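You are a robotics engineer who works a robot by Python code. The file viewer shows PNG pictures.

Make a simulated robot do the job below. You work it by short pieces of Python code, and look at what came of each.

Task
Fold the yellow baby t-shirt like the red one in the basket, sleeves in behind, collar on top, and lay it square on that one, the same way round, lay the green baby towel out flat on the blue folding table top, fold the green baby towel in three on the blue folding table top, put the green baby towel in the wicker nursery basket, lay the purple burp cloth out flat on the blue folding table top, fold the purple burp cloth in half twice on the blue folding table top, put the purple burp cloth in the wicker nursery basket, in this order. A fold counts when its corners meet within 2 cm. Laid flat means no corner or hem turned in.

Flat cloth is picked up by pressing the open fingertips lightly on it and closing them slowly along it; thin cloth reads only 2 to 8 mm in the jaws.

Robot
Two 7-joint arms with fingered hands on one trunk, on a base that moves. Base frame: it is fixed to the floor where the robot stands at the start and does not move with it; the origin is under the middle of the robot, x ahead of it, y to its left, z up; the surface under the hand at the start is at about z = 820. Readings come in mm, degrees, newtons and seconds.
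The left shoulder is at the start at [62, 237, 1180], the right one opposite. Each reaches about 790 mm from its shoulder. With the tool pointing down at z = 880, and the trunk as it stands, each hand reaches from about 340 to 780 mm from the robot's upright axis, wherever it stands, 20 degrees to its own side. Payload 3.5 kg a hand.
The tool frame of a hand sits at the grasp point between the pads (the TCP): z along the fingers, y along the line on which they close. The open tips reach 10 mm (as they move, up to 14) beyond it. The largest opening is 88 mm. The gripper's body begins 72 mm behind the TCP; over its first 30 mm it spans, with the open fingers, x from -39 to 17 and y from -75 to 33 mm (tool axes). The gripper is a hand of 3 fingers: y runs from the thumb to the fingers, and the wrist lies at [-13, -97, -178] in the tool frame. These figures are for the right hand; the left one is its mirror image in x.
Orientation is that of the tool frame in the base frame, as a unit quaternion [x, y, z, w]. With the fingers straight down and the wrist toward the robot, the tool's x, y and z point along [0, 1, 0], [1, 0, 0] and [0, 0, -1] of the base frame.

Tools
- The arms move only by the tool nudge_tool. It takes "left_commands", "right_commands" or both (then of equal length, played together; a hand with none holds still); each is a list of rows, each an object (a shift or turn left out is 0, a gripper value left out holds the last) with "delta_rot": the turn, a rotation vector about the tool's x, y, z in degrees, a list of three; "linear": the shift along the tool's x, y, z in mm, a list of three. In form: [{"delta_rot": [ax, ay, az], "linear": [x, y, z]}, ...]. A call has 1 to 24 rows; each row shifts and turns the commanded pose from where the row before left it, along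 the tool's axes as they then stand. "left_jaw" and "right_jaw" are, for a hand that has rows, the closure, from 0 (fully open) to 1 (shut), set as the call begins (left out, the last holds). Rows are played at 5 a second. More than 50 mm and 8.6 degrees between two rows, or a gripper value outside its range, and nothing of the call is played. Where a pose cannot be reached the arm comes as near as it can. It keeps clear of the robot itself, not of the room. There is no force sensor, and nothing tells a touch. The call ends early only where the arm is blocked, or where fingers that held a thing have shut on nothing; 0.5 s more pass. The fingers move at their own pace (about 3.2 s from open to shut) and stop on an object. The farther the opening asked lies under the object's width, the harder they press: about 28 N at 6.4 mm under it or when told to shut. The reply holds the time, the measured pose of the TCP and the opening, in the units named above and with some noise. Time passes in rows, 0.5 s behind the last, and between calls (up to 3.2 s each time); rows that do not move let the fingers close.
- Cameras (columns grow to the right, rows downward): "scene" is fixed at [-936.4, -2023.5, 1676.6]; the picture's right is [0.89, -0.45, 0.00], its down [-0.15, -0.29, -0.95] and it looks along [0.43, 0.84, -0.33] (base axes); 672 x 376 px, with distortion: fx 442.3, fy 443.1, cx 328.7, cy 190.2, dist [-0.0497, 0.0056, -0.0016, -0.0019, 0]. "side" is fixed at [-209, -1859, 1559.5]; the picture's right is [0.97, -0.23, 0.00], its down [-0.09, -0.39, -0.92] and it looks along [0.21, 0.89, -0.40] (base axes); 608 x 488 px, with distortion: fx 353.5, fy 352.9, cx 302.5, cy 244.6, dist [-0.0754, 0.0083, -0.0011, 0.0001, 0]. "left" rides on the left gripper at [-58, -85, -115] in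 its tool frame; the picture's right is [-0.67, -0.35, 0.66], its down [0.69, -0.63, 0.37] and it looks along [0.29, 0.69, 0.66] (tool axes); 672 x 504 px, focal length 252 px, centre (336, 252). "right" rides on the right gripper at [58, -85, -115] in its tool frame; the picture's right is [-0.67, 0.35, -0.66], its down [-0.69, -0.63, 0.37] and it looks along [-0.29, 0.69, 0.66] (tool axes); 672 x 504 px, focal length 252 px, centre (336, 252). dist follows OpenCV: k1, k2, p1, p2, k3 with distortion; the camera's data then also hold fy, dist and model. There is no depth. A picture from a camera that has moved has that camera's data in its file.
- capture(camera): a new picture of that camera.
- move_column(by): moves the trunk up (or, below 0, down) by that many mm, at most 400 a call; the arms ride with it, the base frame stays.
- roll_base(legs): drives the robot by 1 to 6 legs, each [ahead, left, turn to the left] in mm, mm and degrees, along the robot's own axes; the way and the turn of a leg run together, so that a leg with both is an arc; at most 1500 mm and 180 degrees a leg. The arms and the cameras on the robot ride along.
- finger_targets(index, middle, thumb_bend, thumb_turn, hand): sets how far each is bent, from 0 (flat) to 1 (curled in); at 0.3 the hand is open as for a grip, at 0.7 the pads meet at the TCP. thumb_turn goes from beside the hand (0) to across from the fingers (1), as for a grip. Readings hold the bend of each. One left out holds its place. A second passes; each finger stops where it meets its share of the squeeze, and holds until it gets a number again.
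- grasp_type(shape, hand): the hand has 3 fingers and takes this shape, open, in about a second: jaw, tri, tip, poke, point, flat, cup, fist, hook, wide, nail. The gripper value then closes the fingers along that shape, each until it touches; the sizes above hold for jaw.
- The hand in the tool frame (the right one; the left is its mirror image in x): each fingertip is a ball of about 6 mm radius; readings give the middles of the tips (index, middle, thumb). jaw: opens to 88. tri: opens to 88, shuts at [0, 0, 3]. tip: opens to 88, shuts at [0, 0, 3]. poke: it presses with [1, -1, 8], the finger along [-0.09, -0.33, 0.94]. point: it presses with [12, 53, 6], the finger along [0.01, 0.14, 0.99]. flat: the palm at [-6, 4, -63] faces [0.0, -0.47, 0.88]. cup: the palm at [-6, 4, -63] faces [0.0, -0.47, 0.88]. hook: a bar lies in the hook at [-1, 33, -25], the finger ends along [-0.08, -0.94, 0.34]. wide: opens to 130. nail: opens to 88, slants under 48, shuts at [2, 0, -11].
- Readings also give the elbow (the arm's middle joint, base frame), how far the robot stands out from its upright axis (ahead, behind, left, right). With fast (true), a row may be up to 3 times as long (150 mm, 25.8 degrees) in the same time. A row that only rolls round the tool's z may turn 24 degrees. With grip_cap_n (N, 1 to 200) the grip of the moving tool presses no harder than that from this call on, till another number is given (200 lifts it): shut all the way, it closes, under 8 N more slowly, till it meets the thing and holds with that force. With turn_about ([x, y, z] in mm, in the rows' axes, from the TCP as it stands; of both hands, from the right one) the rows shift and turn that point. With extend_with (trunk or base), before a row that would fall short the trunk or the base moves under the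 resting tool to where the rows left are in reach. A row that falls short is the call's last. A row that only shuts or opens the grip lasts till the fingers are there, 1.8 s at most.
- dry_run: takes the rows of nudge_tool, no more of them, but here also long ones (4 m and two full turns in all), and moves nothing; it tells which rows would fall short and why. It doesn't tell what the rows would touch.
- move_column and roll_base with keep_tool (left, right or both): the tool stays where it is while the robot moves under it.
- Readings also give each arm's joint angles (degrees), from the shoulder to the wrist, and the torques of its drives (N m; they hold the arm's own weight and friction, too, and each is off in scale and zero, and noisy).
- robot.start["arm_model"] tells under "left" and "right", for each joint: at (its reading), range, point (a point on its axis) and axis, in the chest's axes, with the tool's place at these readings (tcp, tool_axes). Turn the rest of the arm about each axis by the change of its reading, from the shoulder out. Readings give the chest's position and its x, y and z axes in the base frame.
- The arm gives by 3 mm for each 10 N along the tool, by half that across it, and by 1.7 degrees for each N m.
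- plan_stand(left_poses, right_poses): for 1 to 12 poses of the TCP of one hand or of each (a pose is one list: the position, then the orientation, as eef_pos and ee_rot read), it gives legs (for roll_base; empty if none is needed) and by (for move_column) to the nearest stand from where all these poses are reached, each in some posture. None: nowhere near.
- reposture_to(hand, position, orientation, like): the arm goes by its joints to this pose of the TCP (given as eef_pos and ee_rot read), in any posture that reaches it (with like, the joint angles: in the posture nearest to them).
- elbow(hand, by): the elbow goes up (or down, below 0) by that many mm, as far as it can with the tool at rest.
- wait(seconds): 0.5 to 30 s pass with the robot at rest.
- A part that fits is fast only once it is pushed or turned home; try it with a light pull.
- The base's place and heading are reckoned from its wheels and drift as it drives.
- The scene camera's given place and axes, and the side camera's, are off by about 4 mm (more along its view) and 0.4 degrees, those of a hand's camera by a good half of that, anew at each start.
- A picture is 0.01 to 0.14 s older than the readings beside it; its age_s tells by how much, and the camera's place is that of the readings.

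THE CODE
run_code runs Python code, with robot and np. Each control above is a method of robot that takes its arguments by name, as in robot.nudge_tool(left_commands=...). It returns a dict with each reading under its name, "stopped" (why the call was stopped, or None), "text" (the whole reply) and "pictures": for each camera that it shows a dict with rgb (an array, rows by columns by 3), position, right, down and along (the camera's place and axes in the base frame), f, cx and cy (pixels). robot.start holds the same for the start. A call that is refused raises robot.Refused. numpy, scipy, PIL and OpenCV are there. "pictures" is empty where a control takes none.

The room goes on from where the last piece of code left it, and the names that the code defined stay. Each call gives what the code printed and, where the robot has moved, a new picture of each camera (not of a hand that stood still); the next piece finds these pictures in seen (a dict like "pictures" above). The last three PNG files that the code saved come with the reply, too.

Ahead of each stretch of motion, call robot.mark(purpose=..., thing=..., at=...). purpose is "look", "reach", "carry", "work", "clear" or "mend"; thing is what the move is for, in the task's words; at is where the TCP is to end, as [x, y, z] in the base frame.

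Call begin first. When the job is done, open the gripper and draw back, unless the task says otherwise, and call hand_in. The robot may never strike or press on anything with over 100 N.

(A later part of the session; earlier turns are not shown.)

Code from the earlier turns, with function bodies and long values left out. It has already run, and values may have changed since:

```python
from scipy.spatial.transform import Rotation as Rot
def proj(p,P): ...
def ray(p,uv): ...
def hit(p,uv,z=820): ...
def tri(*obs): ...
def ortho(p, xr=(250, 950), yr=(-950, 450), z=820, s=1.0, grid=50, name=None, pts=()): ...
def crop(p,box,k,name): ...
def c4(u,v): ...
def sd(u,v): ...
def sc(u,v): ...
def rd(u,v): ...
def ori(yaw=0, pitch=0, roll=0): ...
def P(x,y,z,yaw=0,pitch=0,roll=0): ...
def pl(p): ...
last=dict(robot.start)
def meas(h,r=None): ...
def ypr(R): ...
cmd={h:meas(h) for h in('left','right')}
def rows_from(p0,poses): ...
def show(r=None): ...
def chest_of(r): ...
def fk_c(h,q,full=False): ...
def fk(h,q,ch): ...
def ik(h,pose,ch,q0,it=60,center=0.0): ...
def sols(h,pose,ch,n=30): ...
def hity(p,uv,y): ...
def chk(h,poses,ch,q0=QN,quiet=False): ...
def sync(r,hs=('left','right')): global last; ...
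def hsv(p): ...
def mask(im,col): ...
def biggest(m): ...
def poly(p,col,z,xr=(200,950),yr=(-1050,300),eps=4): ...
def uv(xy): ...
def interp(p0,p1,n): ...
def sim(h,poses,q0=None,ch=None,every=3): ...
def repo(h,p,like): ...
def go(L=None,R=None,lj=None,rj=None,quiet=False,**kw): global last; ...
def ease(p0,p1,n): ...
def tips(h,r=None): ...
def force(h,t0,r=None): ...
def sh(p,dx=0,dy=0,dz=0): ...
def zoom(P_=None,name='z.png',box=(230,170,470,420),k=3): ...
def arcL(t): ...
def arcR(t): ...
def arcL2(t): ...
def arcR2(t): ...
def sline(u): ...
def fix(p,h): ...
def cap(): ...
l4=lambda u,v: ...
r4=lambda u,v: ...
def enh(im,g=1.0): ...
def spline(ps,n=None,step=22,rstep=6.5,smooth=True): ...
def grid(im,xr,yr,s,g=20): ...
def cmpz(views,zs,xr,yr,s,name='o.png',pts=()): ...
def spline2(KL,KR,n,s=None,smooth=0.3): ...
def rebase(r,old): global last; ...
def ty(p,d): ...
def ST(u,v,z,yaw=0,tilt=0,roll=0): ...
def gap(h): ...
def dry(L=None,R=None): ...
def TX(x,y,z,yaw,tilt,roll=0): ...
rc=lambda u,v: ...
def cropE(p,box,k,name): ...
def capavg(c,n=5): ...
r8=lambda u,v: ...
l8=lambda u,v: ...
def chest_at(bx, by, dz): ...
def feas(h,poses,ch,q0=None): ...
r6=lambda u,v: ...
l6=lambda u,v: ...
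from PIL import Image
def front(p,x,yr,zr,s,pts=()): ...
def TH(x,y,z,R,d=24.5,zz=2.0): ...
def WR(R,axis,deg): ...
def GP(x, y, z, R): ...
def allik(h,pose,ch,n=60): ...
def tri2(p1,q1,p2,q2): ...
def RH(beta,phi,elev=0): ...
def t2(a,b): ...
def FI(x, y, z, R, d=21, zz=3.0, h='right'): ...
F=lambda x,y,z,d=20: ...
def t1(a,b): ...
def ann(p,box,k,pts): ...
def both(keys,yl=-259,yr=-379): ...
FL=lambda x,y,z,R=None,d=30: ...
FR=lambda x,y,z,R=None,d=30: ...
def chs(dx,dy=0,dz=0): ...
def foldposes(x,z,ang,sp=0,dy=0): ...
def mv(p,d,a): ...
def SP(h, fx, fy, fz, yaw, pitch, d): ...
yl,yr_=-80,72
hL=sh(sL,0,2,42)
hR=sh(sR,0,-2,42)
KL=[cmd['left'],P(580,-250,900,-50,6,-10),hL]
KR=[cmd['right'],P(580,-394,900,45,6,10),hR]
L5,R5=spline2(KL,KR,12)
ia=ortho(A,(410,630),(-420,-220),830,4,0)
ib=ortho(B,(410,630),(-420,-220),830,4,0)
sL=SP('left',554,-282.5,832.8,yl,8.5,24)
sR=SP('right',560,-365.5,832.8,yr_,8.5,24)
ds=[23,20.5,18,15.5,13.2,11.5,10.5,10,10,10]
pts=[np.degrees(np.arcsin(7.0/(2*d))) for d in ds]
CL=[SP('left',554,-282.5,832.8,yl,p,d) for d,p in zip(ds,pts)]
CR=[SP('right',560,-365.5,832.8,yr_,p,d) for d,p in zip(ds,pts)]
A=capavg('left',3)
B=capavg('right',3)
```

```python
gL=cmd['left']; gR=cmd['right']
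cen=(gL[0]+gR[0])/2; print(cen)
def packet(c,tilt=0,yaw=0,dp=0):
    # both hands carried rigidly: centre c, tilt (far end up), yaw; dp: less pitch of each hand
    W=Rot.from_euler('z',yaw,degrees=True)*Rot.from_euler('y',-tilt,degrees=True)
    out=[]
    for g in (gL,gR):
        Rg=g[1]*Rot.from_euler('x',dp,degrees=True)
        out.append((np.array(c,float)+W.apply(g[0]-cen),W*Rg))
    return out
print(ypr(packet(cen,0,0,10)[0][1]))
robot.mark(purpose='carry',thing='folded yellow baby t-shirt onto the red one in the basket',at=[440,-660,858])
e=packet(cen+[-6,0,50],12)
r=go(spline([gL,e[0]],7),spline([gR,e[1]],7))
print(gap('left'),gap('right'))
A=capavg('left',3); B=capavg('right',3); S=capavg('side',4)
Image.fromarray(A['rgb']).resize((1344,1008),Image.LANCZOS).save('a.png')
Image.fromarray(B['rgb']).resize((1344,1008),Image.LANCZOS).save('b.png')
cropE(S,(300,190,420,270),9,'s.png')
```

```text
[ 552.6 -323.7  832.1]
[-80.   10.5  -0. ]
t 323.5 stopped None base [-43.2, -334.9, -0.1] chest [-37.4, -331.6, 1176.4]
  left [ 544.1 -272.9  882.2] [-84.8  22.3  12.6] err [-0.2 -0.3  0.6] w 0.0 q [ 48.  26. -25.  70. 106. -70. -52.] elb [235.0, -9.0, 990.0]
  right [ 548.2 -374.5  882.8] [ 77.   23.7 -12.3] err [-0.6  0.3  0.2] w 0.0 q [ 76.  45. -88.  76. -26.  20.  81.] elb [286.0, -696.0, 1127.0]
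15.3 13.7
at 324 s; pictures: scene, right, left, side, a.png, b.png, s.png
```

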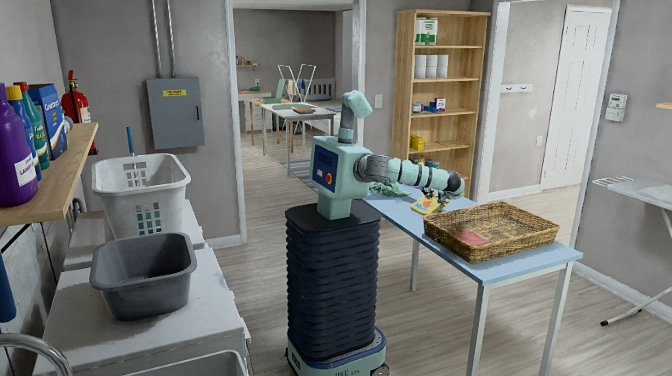

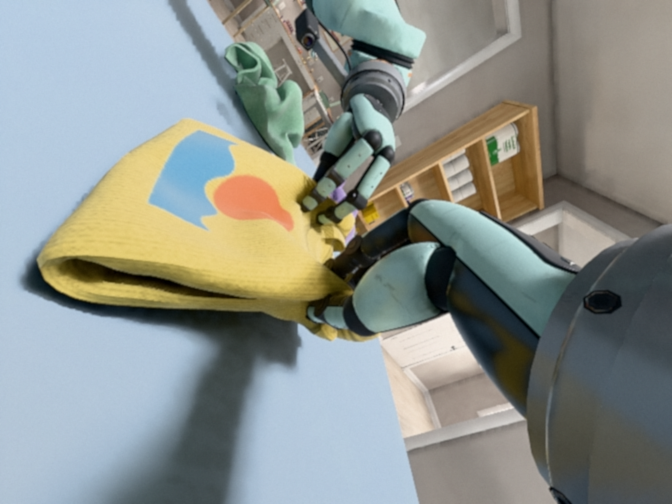

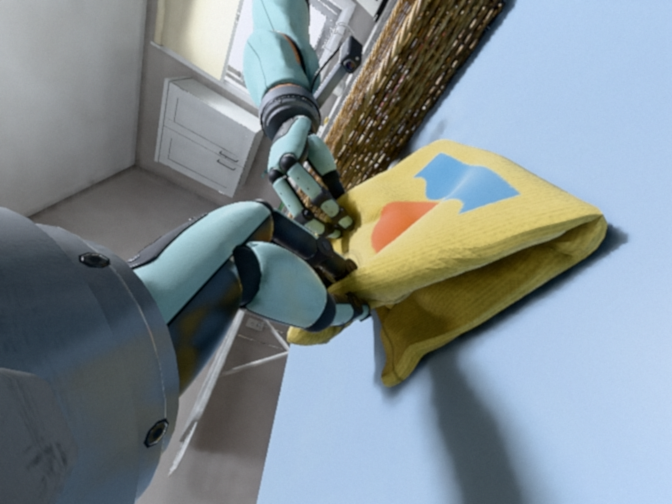

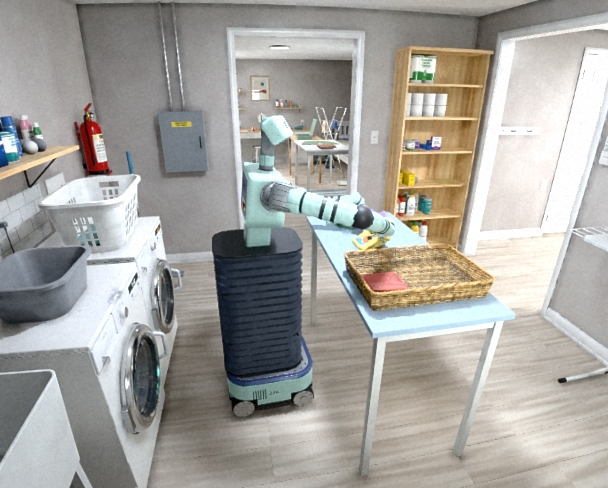

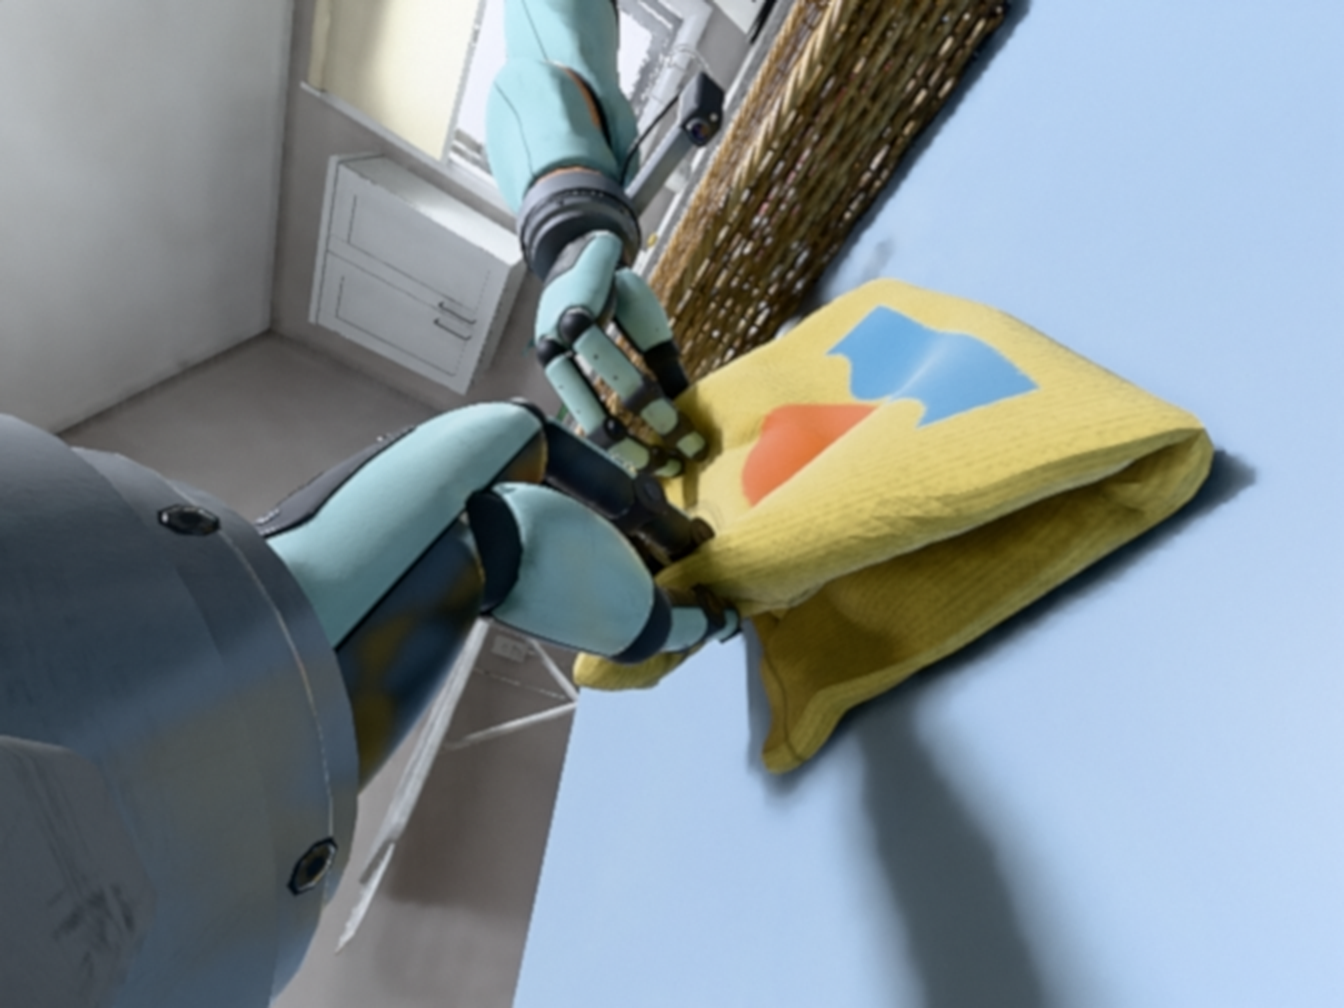

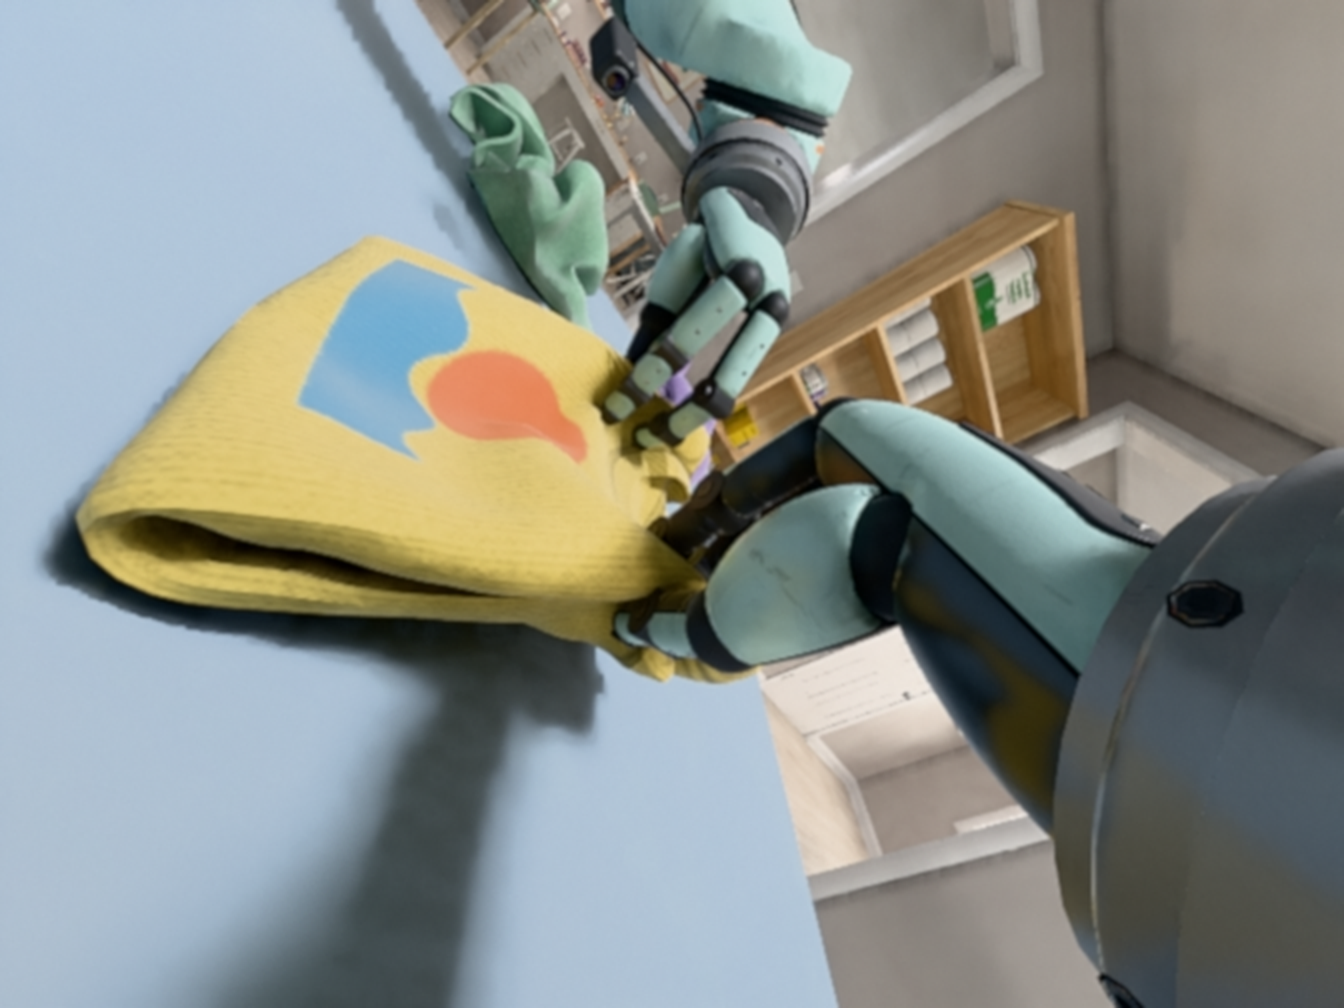

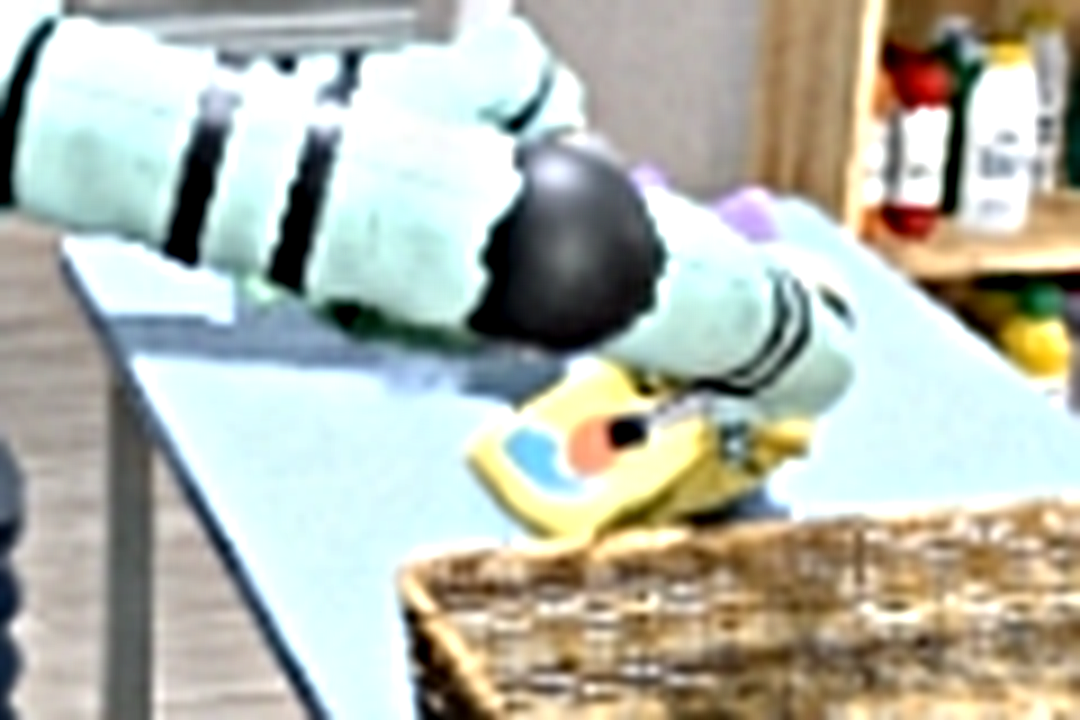

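```python
robot.mark(purpose='mend',thing='folded yellow baby t-shirt, left pinch through both halves',at=[549,-265,833])
e=packet(cen+[0,0,4],0)
r=go(spline([cmd['left'],e[0]],6),spline([cmd['right'],e[1]],6),quiet=True)
h1=SP('left',553,-287,846,yl,16,20); h2=SP('left',552,-293,856,yl,12,28.5)
r=go(interp(cmd['left'],h1,4)+interp(h1,h2,4),None,lj=0.48)
print(tips('left').round(1))
A=capavg('left',3); B=capavg('right',3)
Image.fromarray(A['rgb']).resize((1344,1008),Image.LANCZOS).save('a.png')
Image.fromarray(B['rgb']).resize((1344,1008),Image.LANCZOS).save('b.png')
ia=ortho(A,(410,630),(-330,-210),828,4,0)
Image.fromarray(grid(ia,(410,630),(-330,-210),4)).save('o.png')
```

```text
t 327.1 stopped None base [-43.2, -334.9, -0.1] chest [-37.6, -331.7, 1176.4]
  left [ 545.7 -265.8  853.3] [-80.1  12.   -0.2] err [ 0.6 -0.5  0.3] w 46.0 q [ 56.  24. -31.  56. 108. -78. -42.] elb [264.0, -32.0, 1019.0]
  right [ 553.4 -374.5  837.3] [72.1 20.5 -0.2] err [-1.5  0.3  1.2] w 0.0 q [ 76.  36. -91.  58. -26.  35.  81.] elb [296.0, -656.0, 1105.0]
[[ 545.9 -295.   857.6]
 [ 561.4 -292.2  856.3]
 [ 539.9 -236.7  844.1]]
at 327 s; pictures: scene, right, left, side, a.png, b.png, o.png
```

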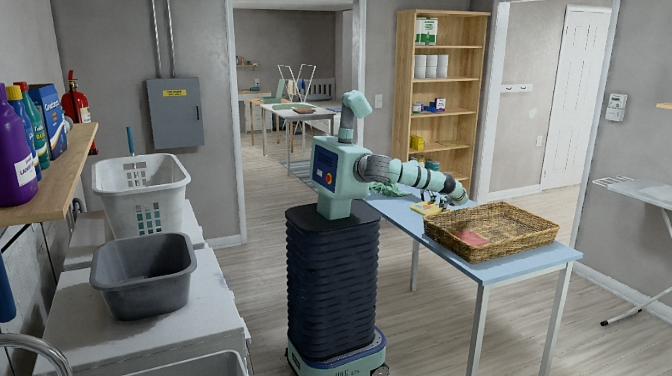

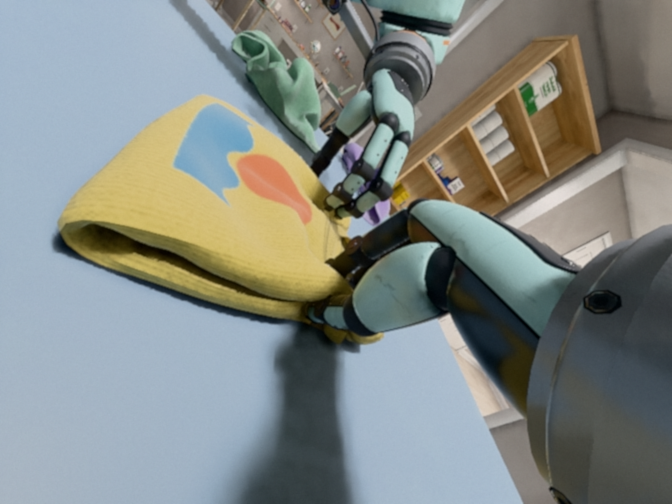

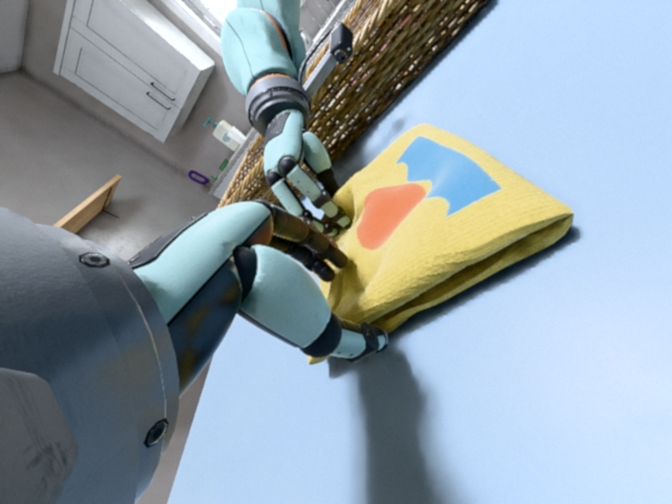

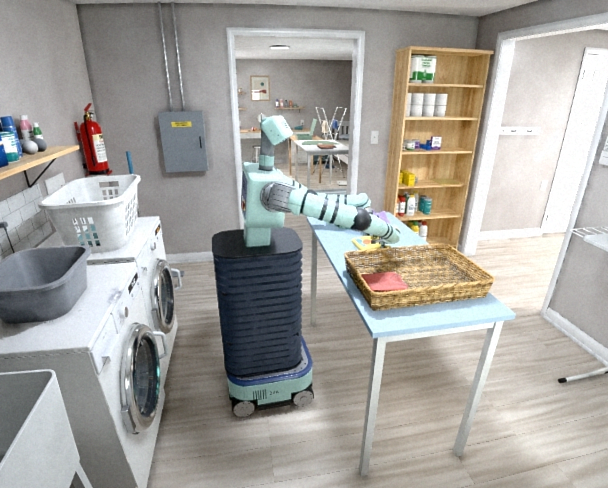

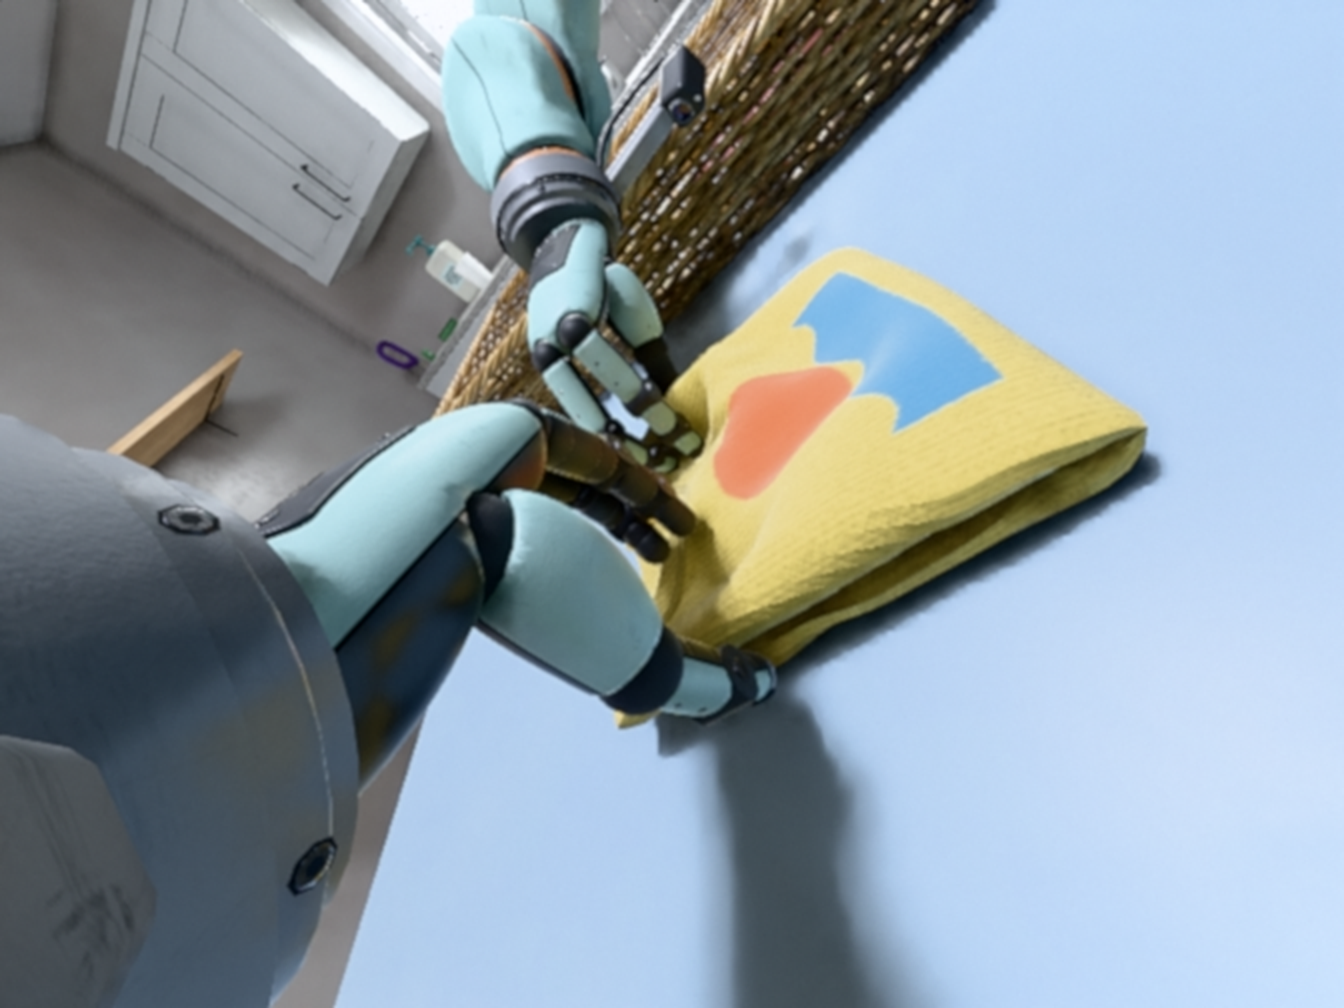

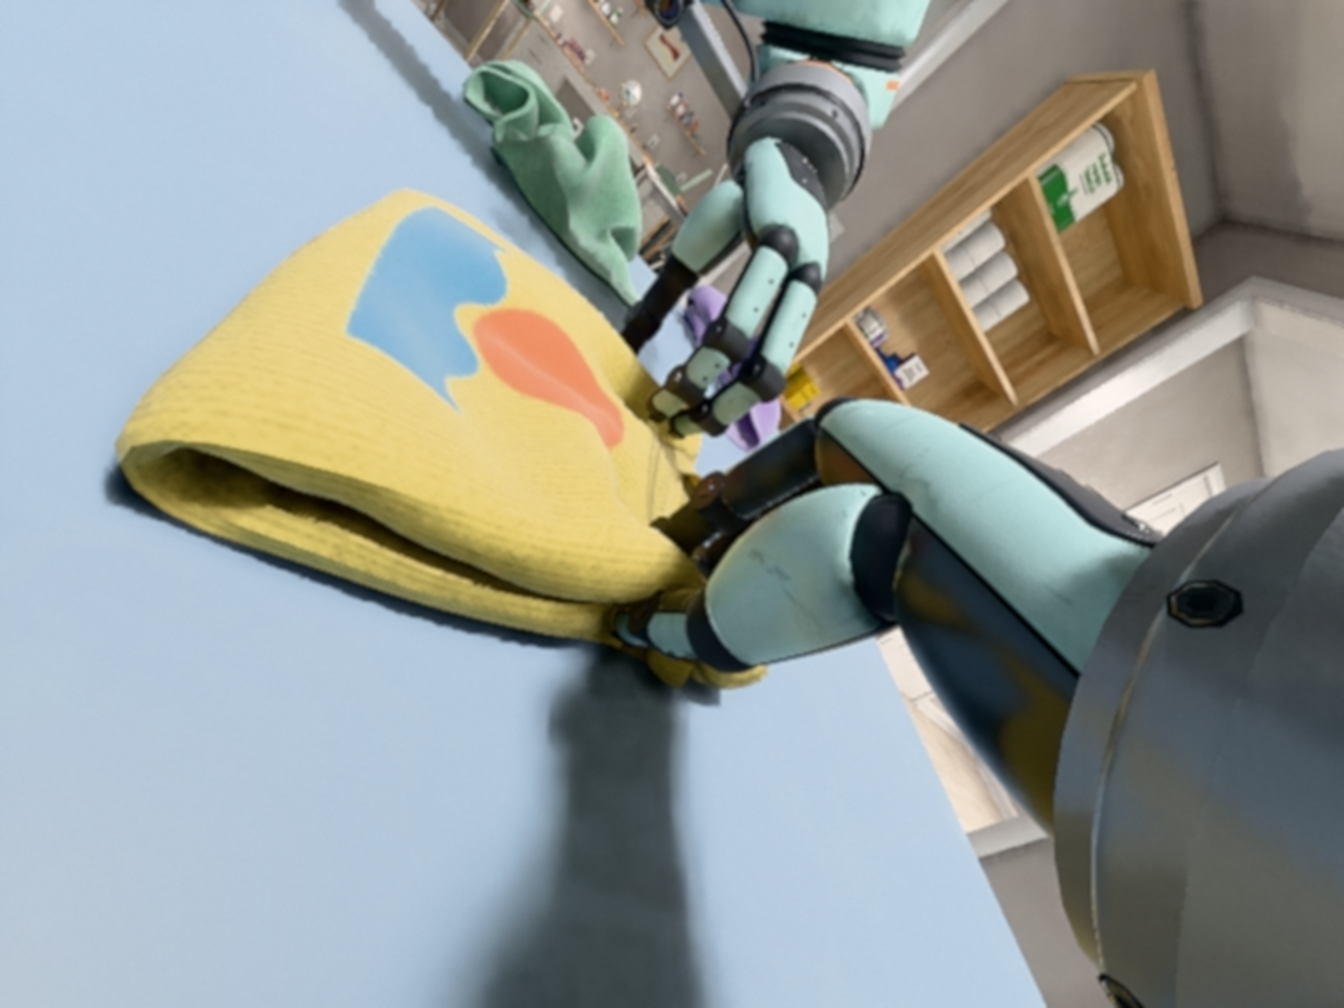

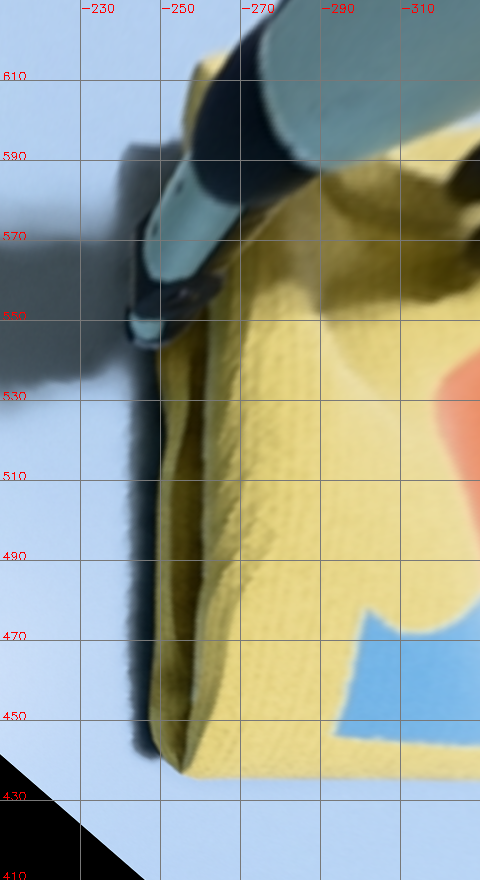

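```python
s2=SP('left',553,-293,835.0,yl,9.6,28.5)
r=go(spline([cmd['left'],s2],4),None,quiet=True)
print(tips('left').round(1))
ds=[27.5,25,22.3,19.6,17,14.3,12,10.5,9.8,9.8,9.8]
CL=[SP('left',553,-293,835.0,yl,np.degrees(np.arcsin(10.0/(2*d))),d) for d in ds]
r=go(CL,None,lj=1.0,grip_cap_n=14)
print(gap('left'),gap('right')); print(tips('left').round(1),tips('right').round(1))
A=capavg('left',3); B=capavg('right',3)
Image.fromarray(A['rgb']).resize((1344,1008),Image.LANCZOS).save('a.png')
```

```text
[[ 545.9 -294.5  838.4]
 [ 561.4 -291.7  837.2]
 [ 540.1 -235.7  827.2]]
t 331.0 stopped None base [-43.2, -334.9, -0.2] chest [-38.5, -331.5, 1176.5]
  left [ 550.4 -283.1  836.3] [-80.1  30.8   0.2] err [1.1 0.4 3.7] w 0.0 q [ 53.  17. -19.  44. 120. -78. -65.] elb [252.0, -56.0, 995.0]
  right [ 553.  -374.3  837.4] [72.1 20.5 -0.2] err [-1.9  0.5  1.3] w 0.0 q [ 76.  36. -91.  58. -26.  35.  81.] elb [296.0, -656.0, 1104.0]
15.9 14.7
[[ 541.1 -289.7  835.3]
 [ 560.1 -289.9  836. ]
 [ 547.3 -276.3  827.8]] [[ 547.4 -365.9  835.1]
 [ 565.1 -371.1  835.7]
 [ 550.8 -381.6  831.1]]
at 331 s; pictures: scene, left, side, a.png
```

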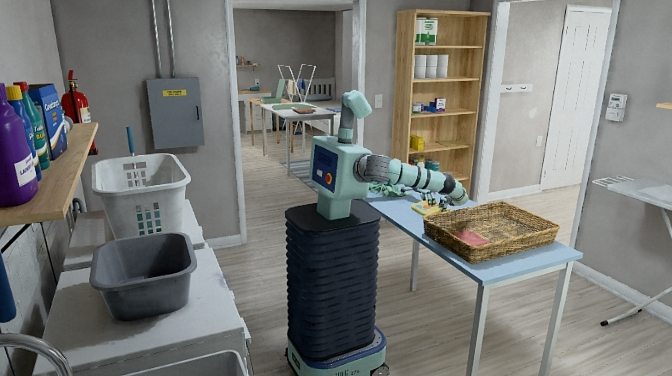

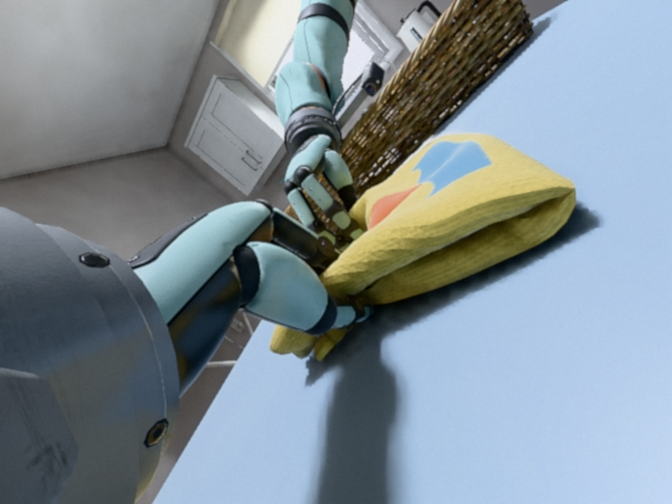

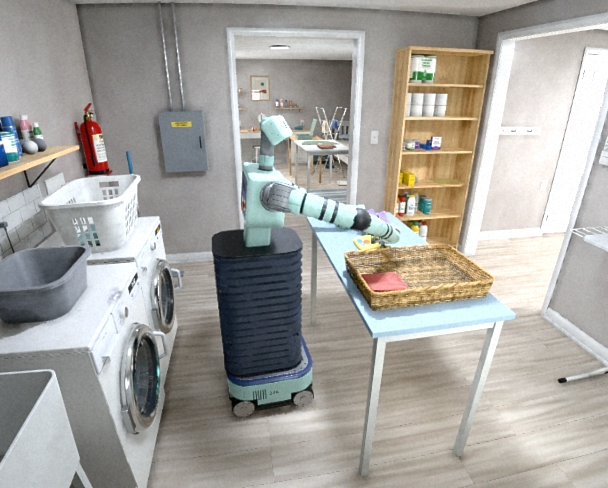

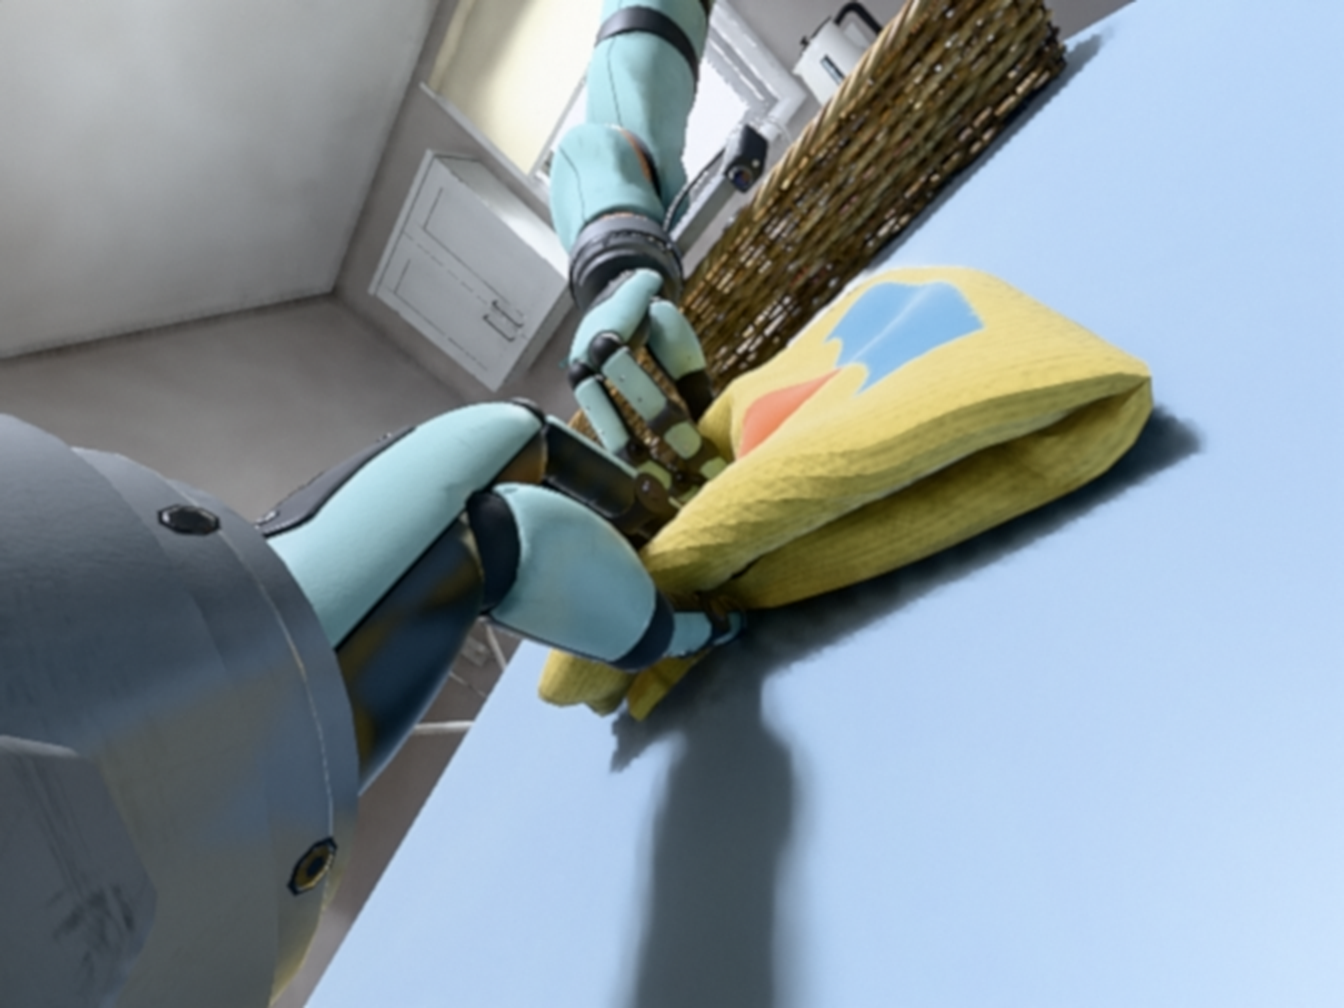

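```python
gL=meas('left',last); gR=meas('right',last)
gL=(np.array([549.5,-283.3,835.5]),cmd['left'][1]); gR=(np.array([554.5,-374.7,836.0]),cmd['right'][1])
cen=(gL[0]+gR[0])/2; print(cen)
robot.mark(purpose='carry',thing='folded yellow baby t-shirt onto the red one in the basket',at=[440,-665,860])
ks=[packet(cen+[-4,0,40],10),packet(cen+[-22,0,85],24)]
L6,R6=spline2([cmd['left']]+[k[0] for k in ks],[cmd['right']]+[k[1] for k in ks],10)
sim('left',L6,every=10); sim('right',R6,every=10)
r=go(L6,R6)
print(gap('left'),gap('right'))
A=capavg('left',3); B=capavg('right',3); S=capavg('side',4)
Image.fromarray(A['rgb']).resize((1344,1008),Image.LANCZOS).save('a.png')
Image.fromarray(B['rgb']).resize((1344,1008),Image.LANCZOS).save('b.png')
cropE(S,(300,190,420,270),9,'s.png')
```

```text
[ 552.  -329.   835.8]
   left [ 527.8 -283.3  919.5] [-94.8  31.8  28.1] q [ 40.  23. -17.  80. 108. -66. -66.] e 0 a 0 elb [205.  -8. 958.]
   right [ 532.2 -374.7  922. ] [ 82.2  25.9 -25.5] q [ 75.  51. -85.  90. -27.   6.  79.] e 0 a 0 elb [ 271. -725. 1136.]
t 333.7 stopped None base [-43.2, -334.9, -0.1] chest [-37.8, -331.6, 1177.1]
  left [ 527.8 -283.5  920.2] [-95.   31.8  28.1] err [-0.  -0.2  0.7] w 0.0 q [ 40.  24. -19.  81. 109. -65. -66.] elb [204.0, -3.0, 961.0]
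  right [ 530.4 -374.   921.9] [ 82.2  26.2 -25.3] err [-1.8  0.7 -0.1] w 0.0 q [ 75.  52. -85.  91. -26.   5.  80.] elb [270.0, -728.0, 1138.0]
16.3 14.0
at 334 s; pictures: scene, right, left, side, a.png, b.png, s.png
```

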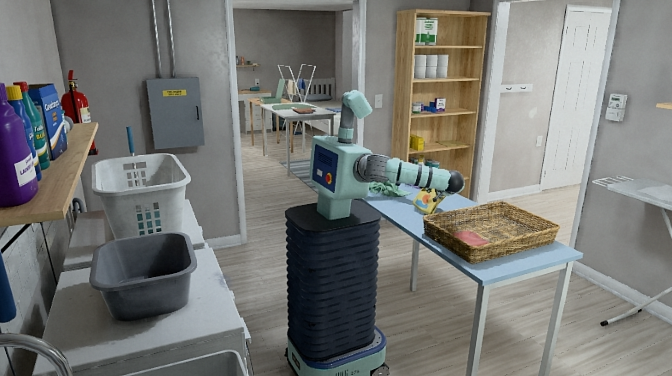

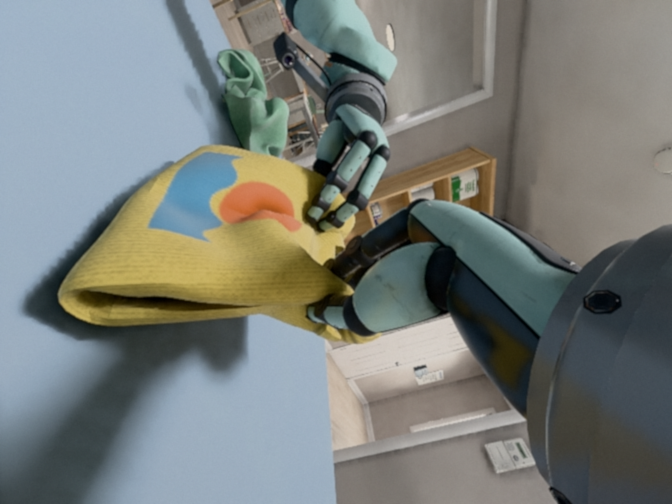

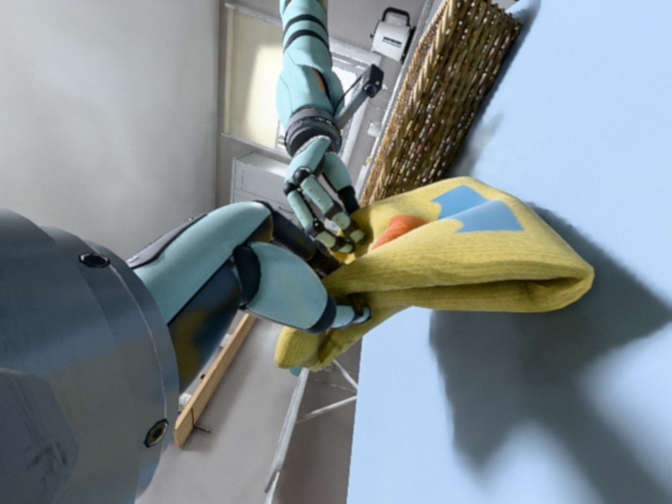

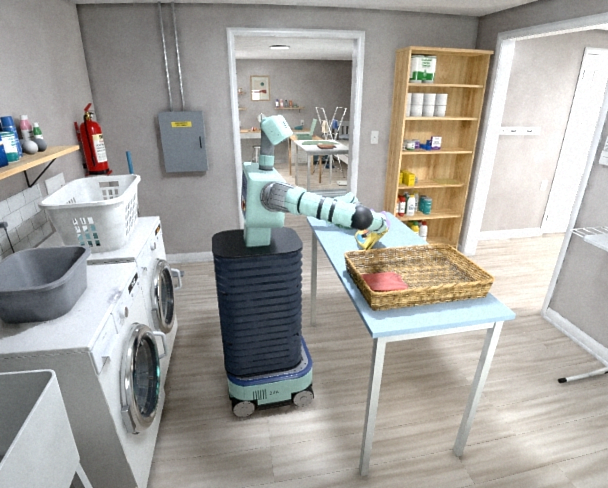

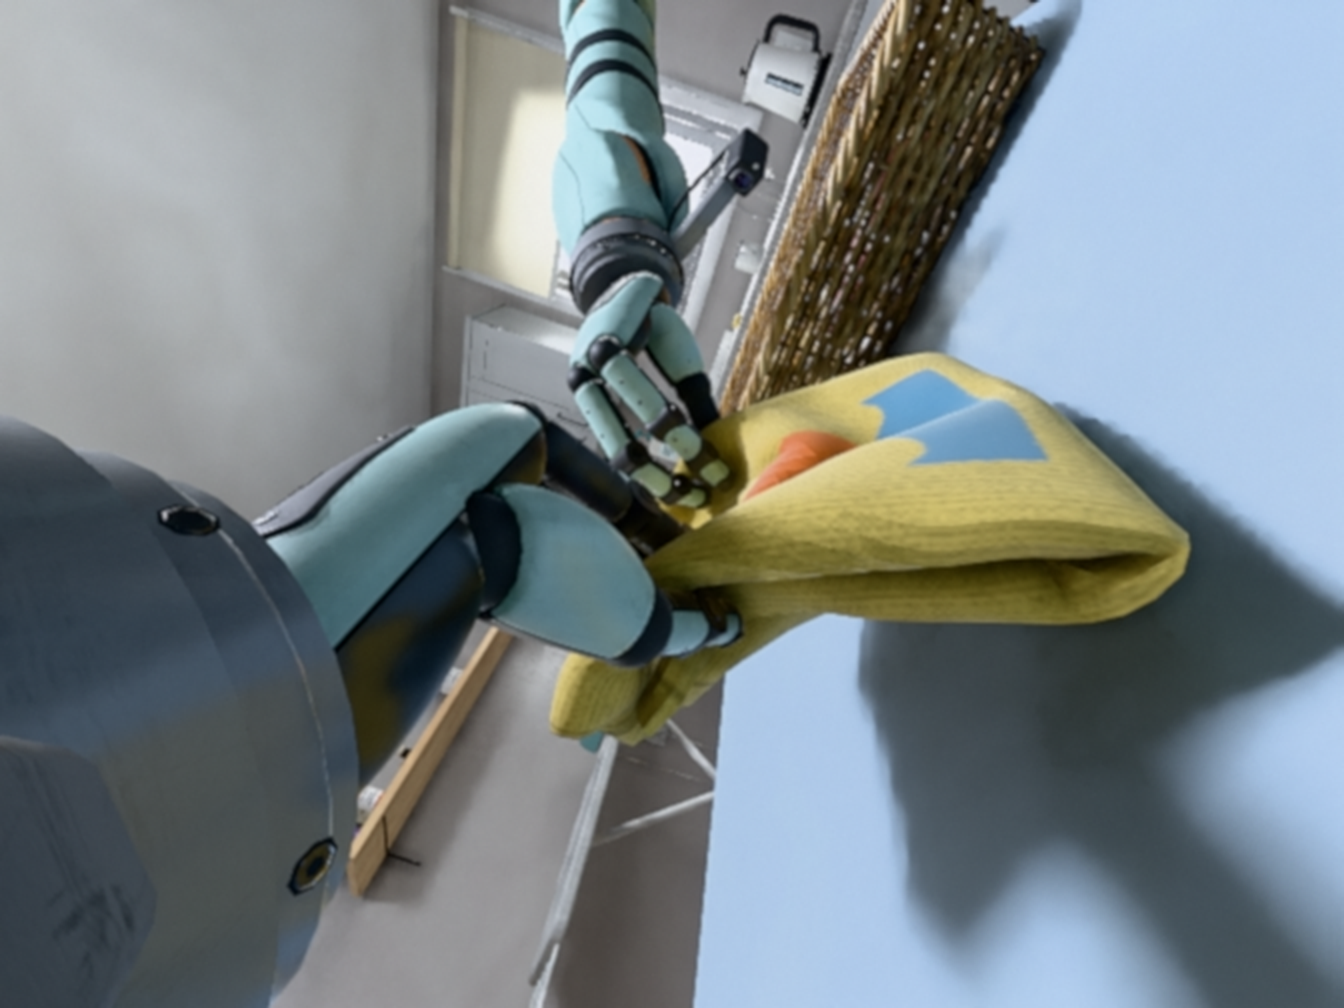

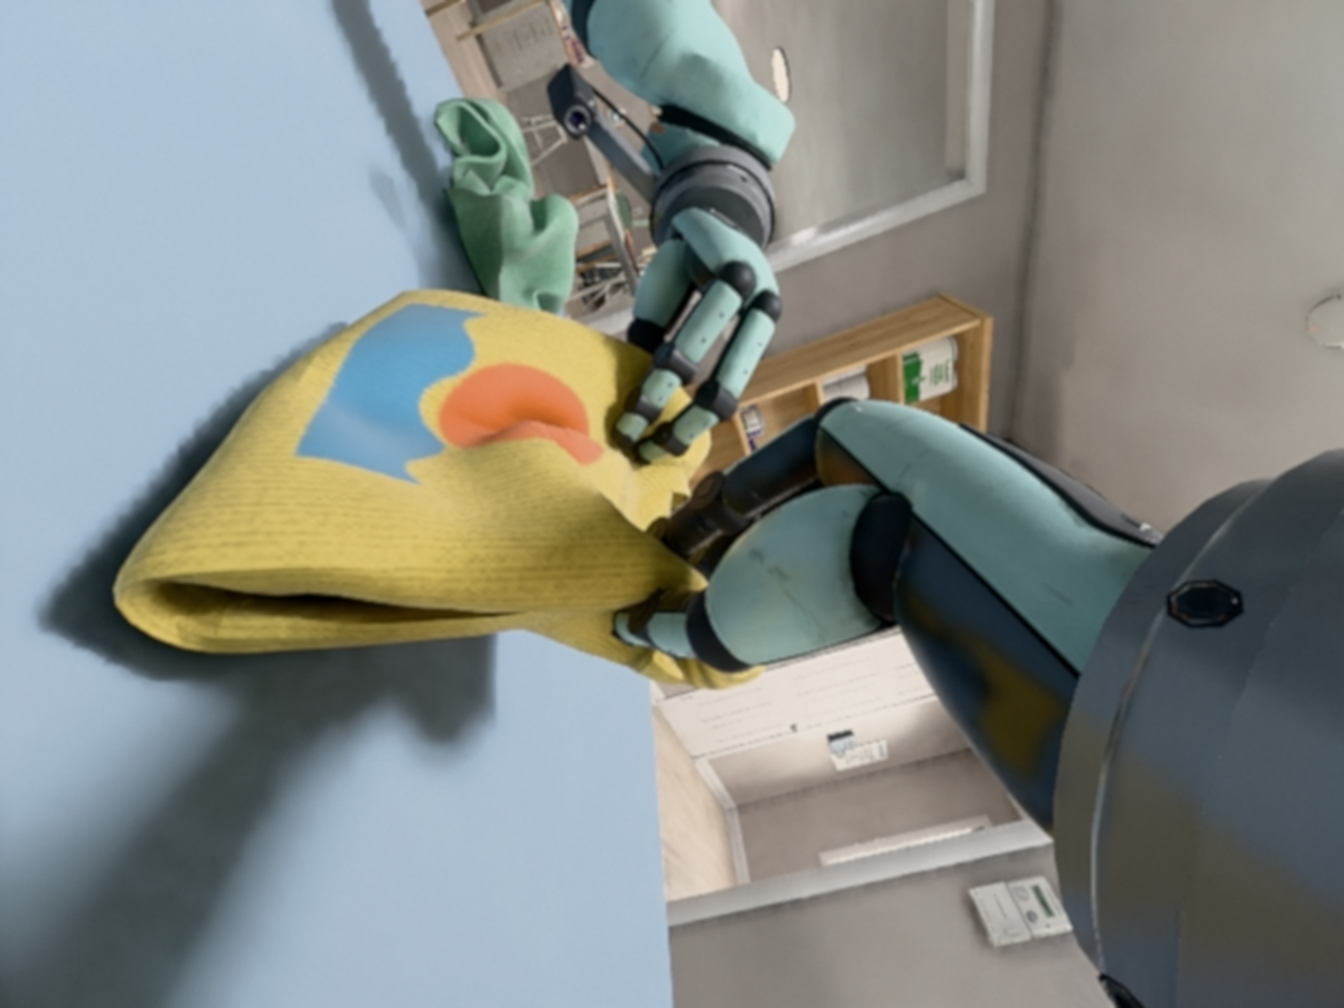

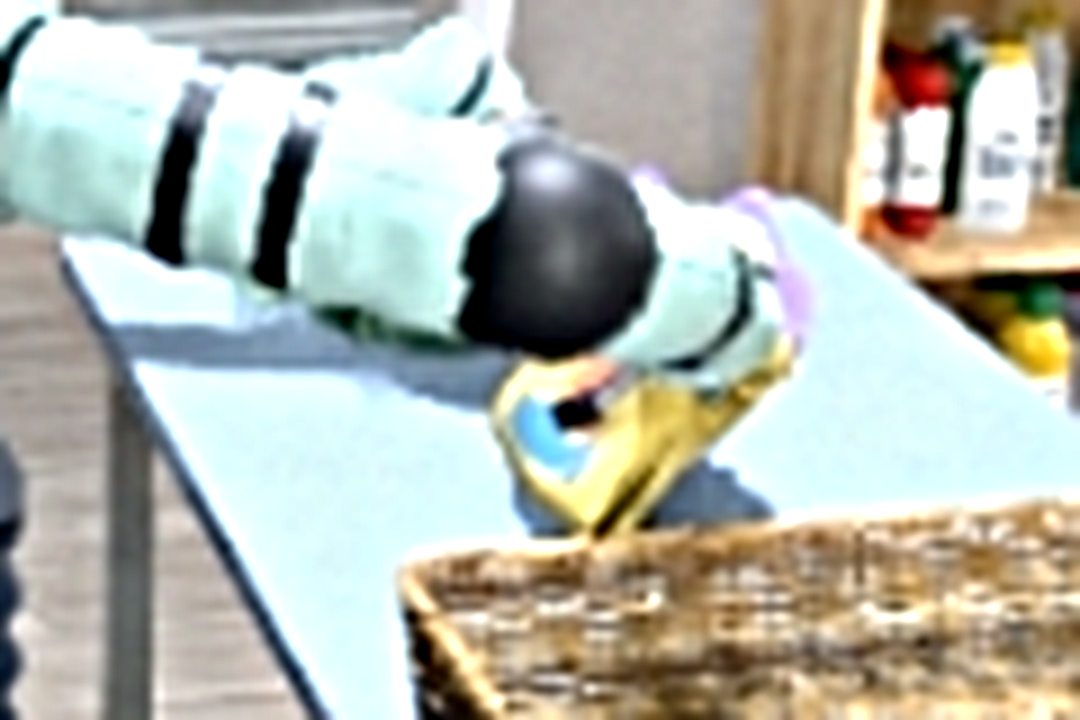

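```python
def packet(c,tilt=0,yaw=0,k=0):
    W=Rot.from_euler('z',yaw,degrees=True)*Rot.from_euler('y',-tilt,degrees=True)
    out=[]
    for g,dp in ((gL,17),(gR,8)):
        Rg=g[1]*Rot.from_euler('x',dp*k,degrees=True)
        out.append((np.array(c,float)+W.apply(g[0]-cen),W*Rg))
    return out
ks=[packet([512,-329,980],24,-1,0.4),packet([490,-329,1040],20,-3,1.0)]
L6,R6=spline2([cmd['left']]+[k[0] for k in ks],[cmd['right']]+[k[1] for k in ks],9)
qL=sim('left',L6,every=9); qR=sim('right',R6,every=9)
ch0=chest_of(last)
ks=[packet([450,-712,950],20,-4,1),packet([445,-715,858],0,-4,1)]
for h,i,q in(('left',0,qL),('right',1,qR)):
    sim(h,interp(sh((L6,R6)[i][-1],-40,-380,0),ks[0][i],5)+interp(ks[0][i],ks[1][i],5),q,chs(-40,-380),5)
r=go(L6,R6)
print(gap('left'),gap('right'))
S=capavg('side',4); cropE(S,(300,190,420,270),9,'s.png')
A=capavg('left',3); B=capavg('right',3)
```

```text
left [ 490.1 -283.2 1038.9] [-88.4  16.3  20.5] q [ 56.  39. -29. 100. 101. -75. -20.] e 0 a 0 elb [ 256.   43. 1052.]
   right [ 489.9 -374.8 1041.1] [ 74.3  17.8 -20. ] q [ 118.   57. -119.  109.   -4.   -5.   98.] e 0 a 0 elb [ 259. -698. 1326.]
   left [ 450.9 -666.3  948.9] [-89.4  16.3  20.5] q [ 47.  34. -30.  96.  95. -69. -32.] e 0 a 0 elb [ 188. -349. 1003.]
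   left [ 445.7 -669.2  857.8] [-84.   13.7   0. ] q [ 49.  28. -35.  74. 107. -75. -35.] e 0 a 0 elb [ 199. -383.  996.]
   right [ 449.1 -757.7  951.1] [ 73.3  17.8 -20. ] q [ 101.   54. -113.  106.  -10.  -13.   96.] e 0 a 0 elb [  242. -1085.  1251.]
   right [ 444.3 -760.8  858.2] [68.  12.5  0. ] q [  90.   46. -111.   87.  -11.   10.   95.] e 0 a 0 elb [  260. -1062.  1188.]
t 339.5 stopped None base [-43.2, -334.9, -0.1] chest [-37.9, -331.4, 1177.1]
  left [ 490.8 -282.7 1039. ] [-88.1  16.4  20.3] err [0.7 0.5 0.1] w 0.0 q [ 56.  40. -29. 101. 101. -74. -19.] elb [253.0, 45.0, 1056.0]
  right [ 488.2 -374.8 1040.9] [ 74.3  17.8 -20.1] err [-1.7 -0.  -0.2] w 0.0 q [ 119.   57. -120.  110.   -2.   -6.   96.] elb [255.0, -699.0, 1329.0]
15.1 13.6
at 340 s; pictures: scene, right, left, side, s.png
```

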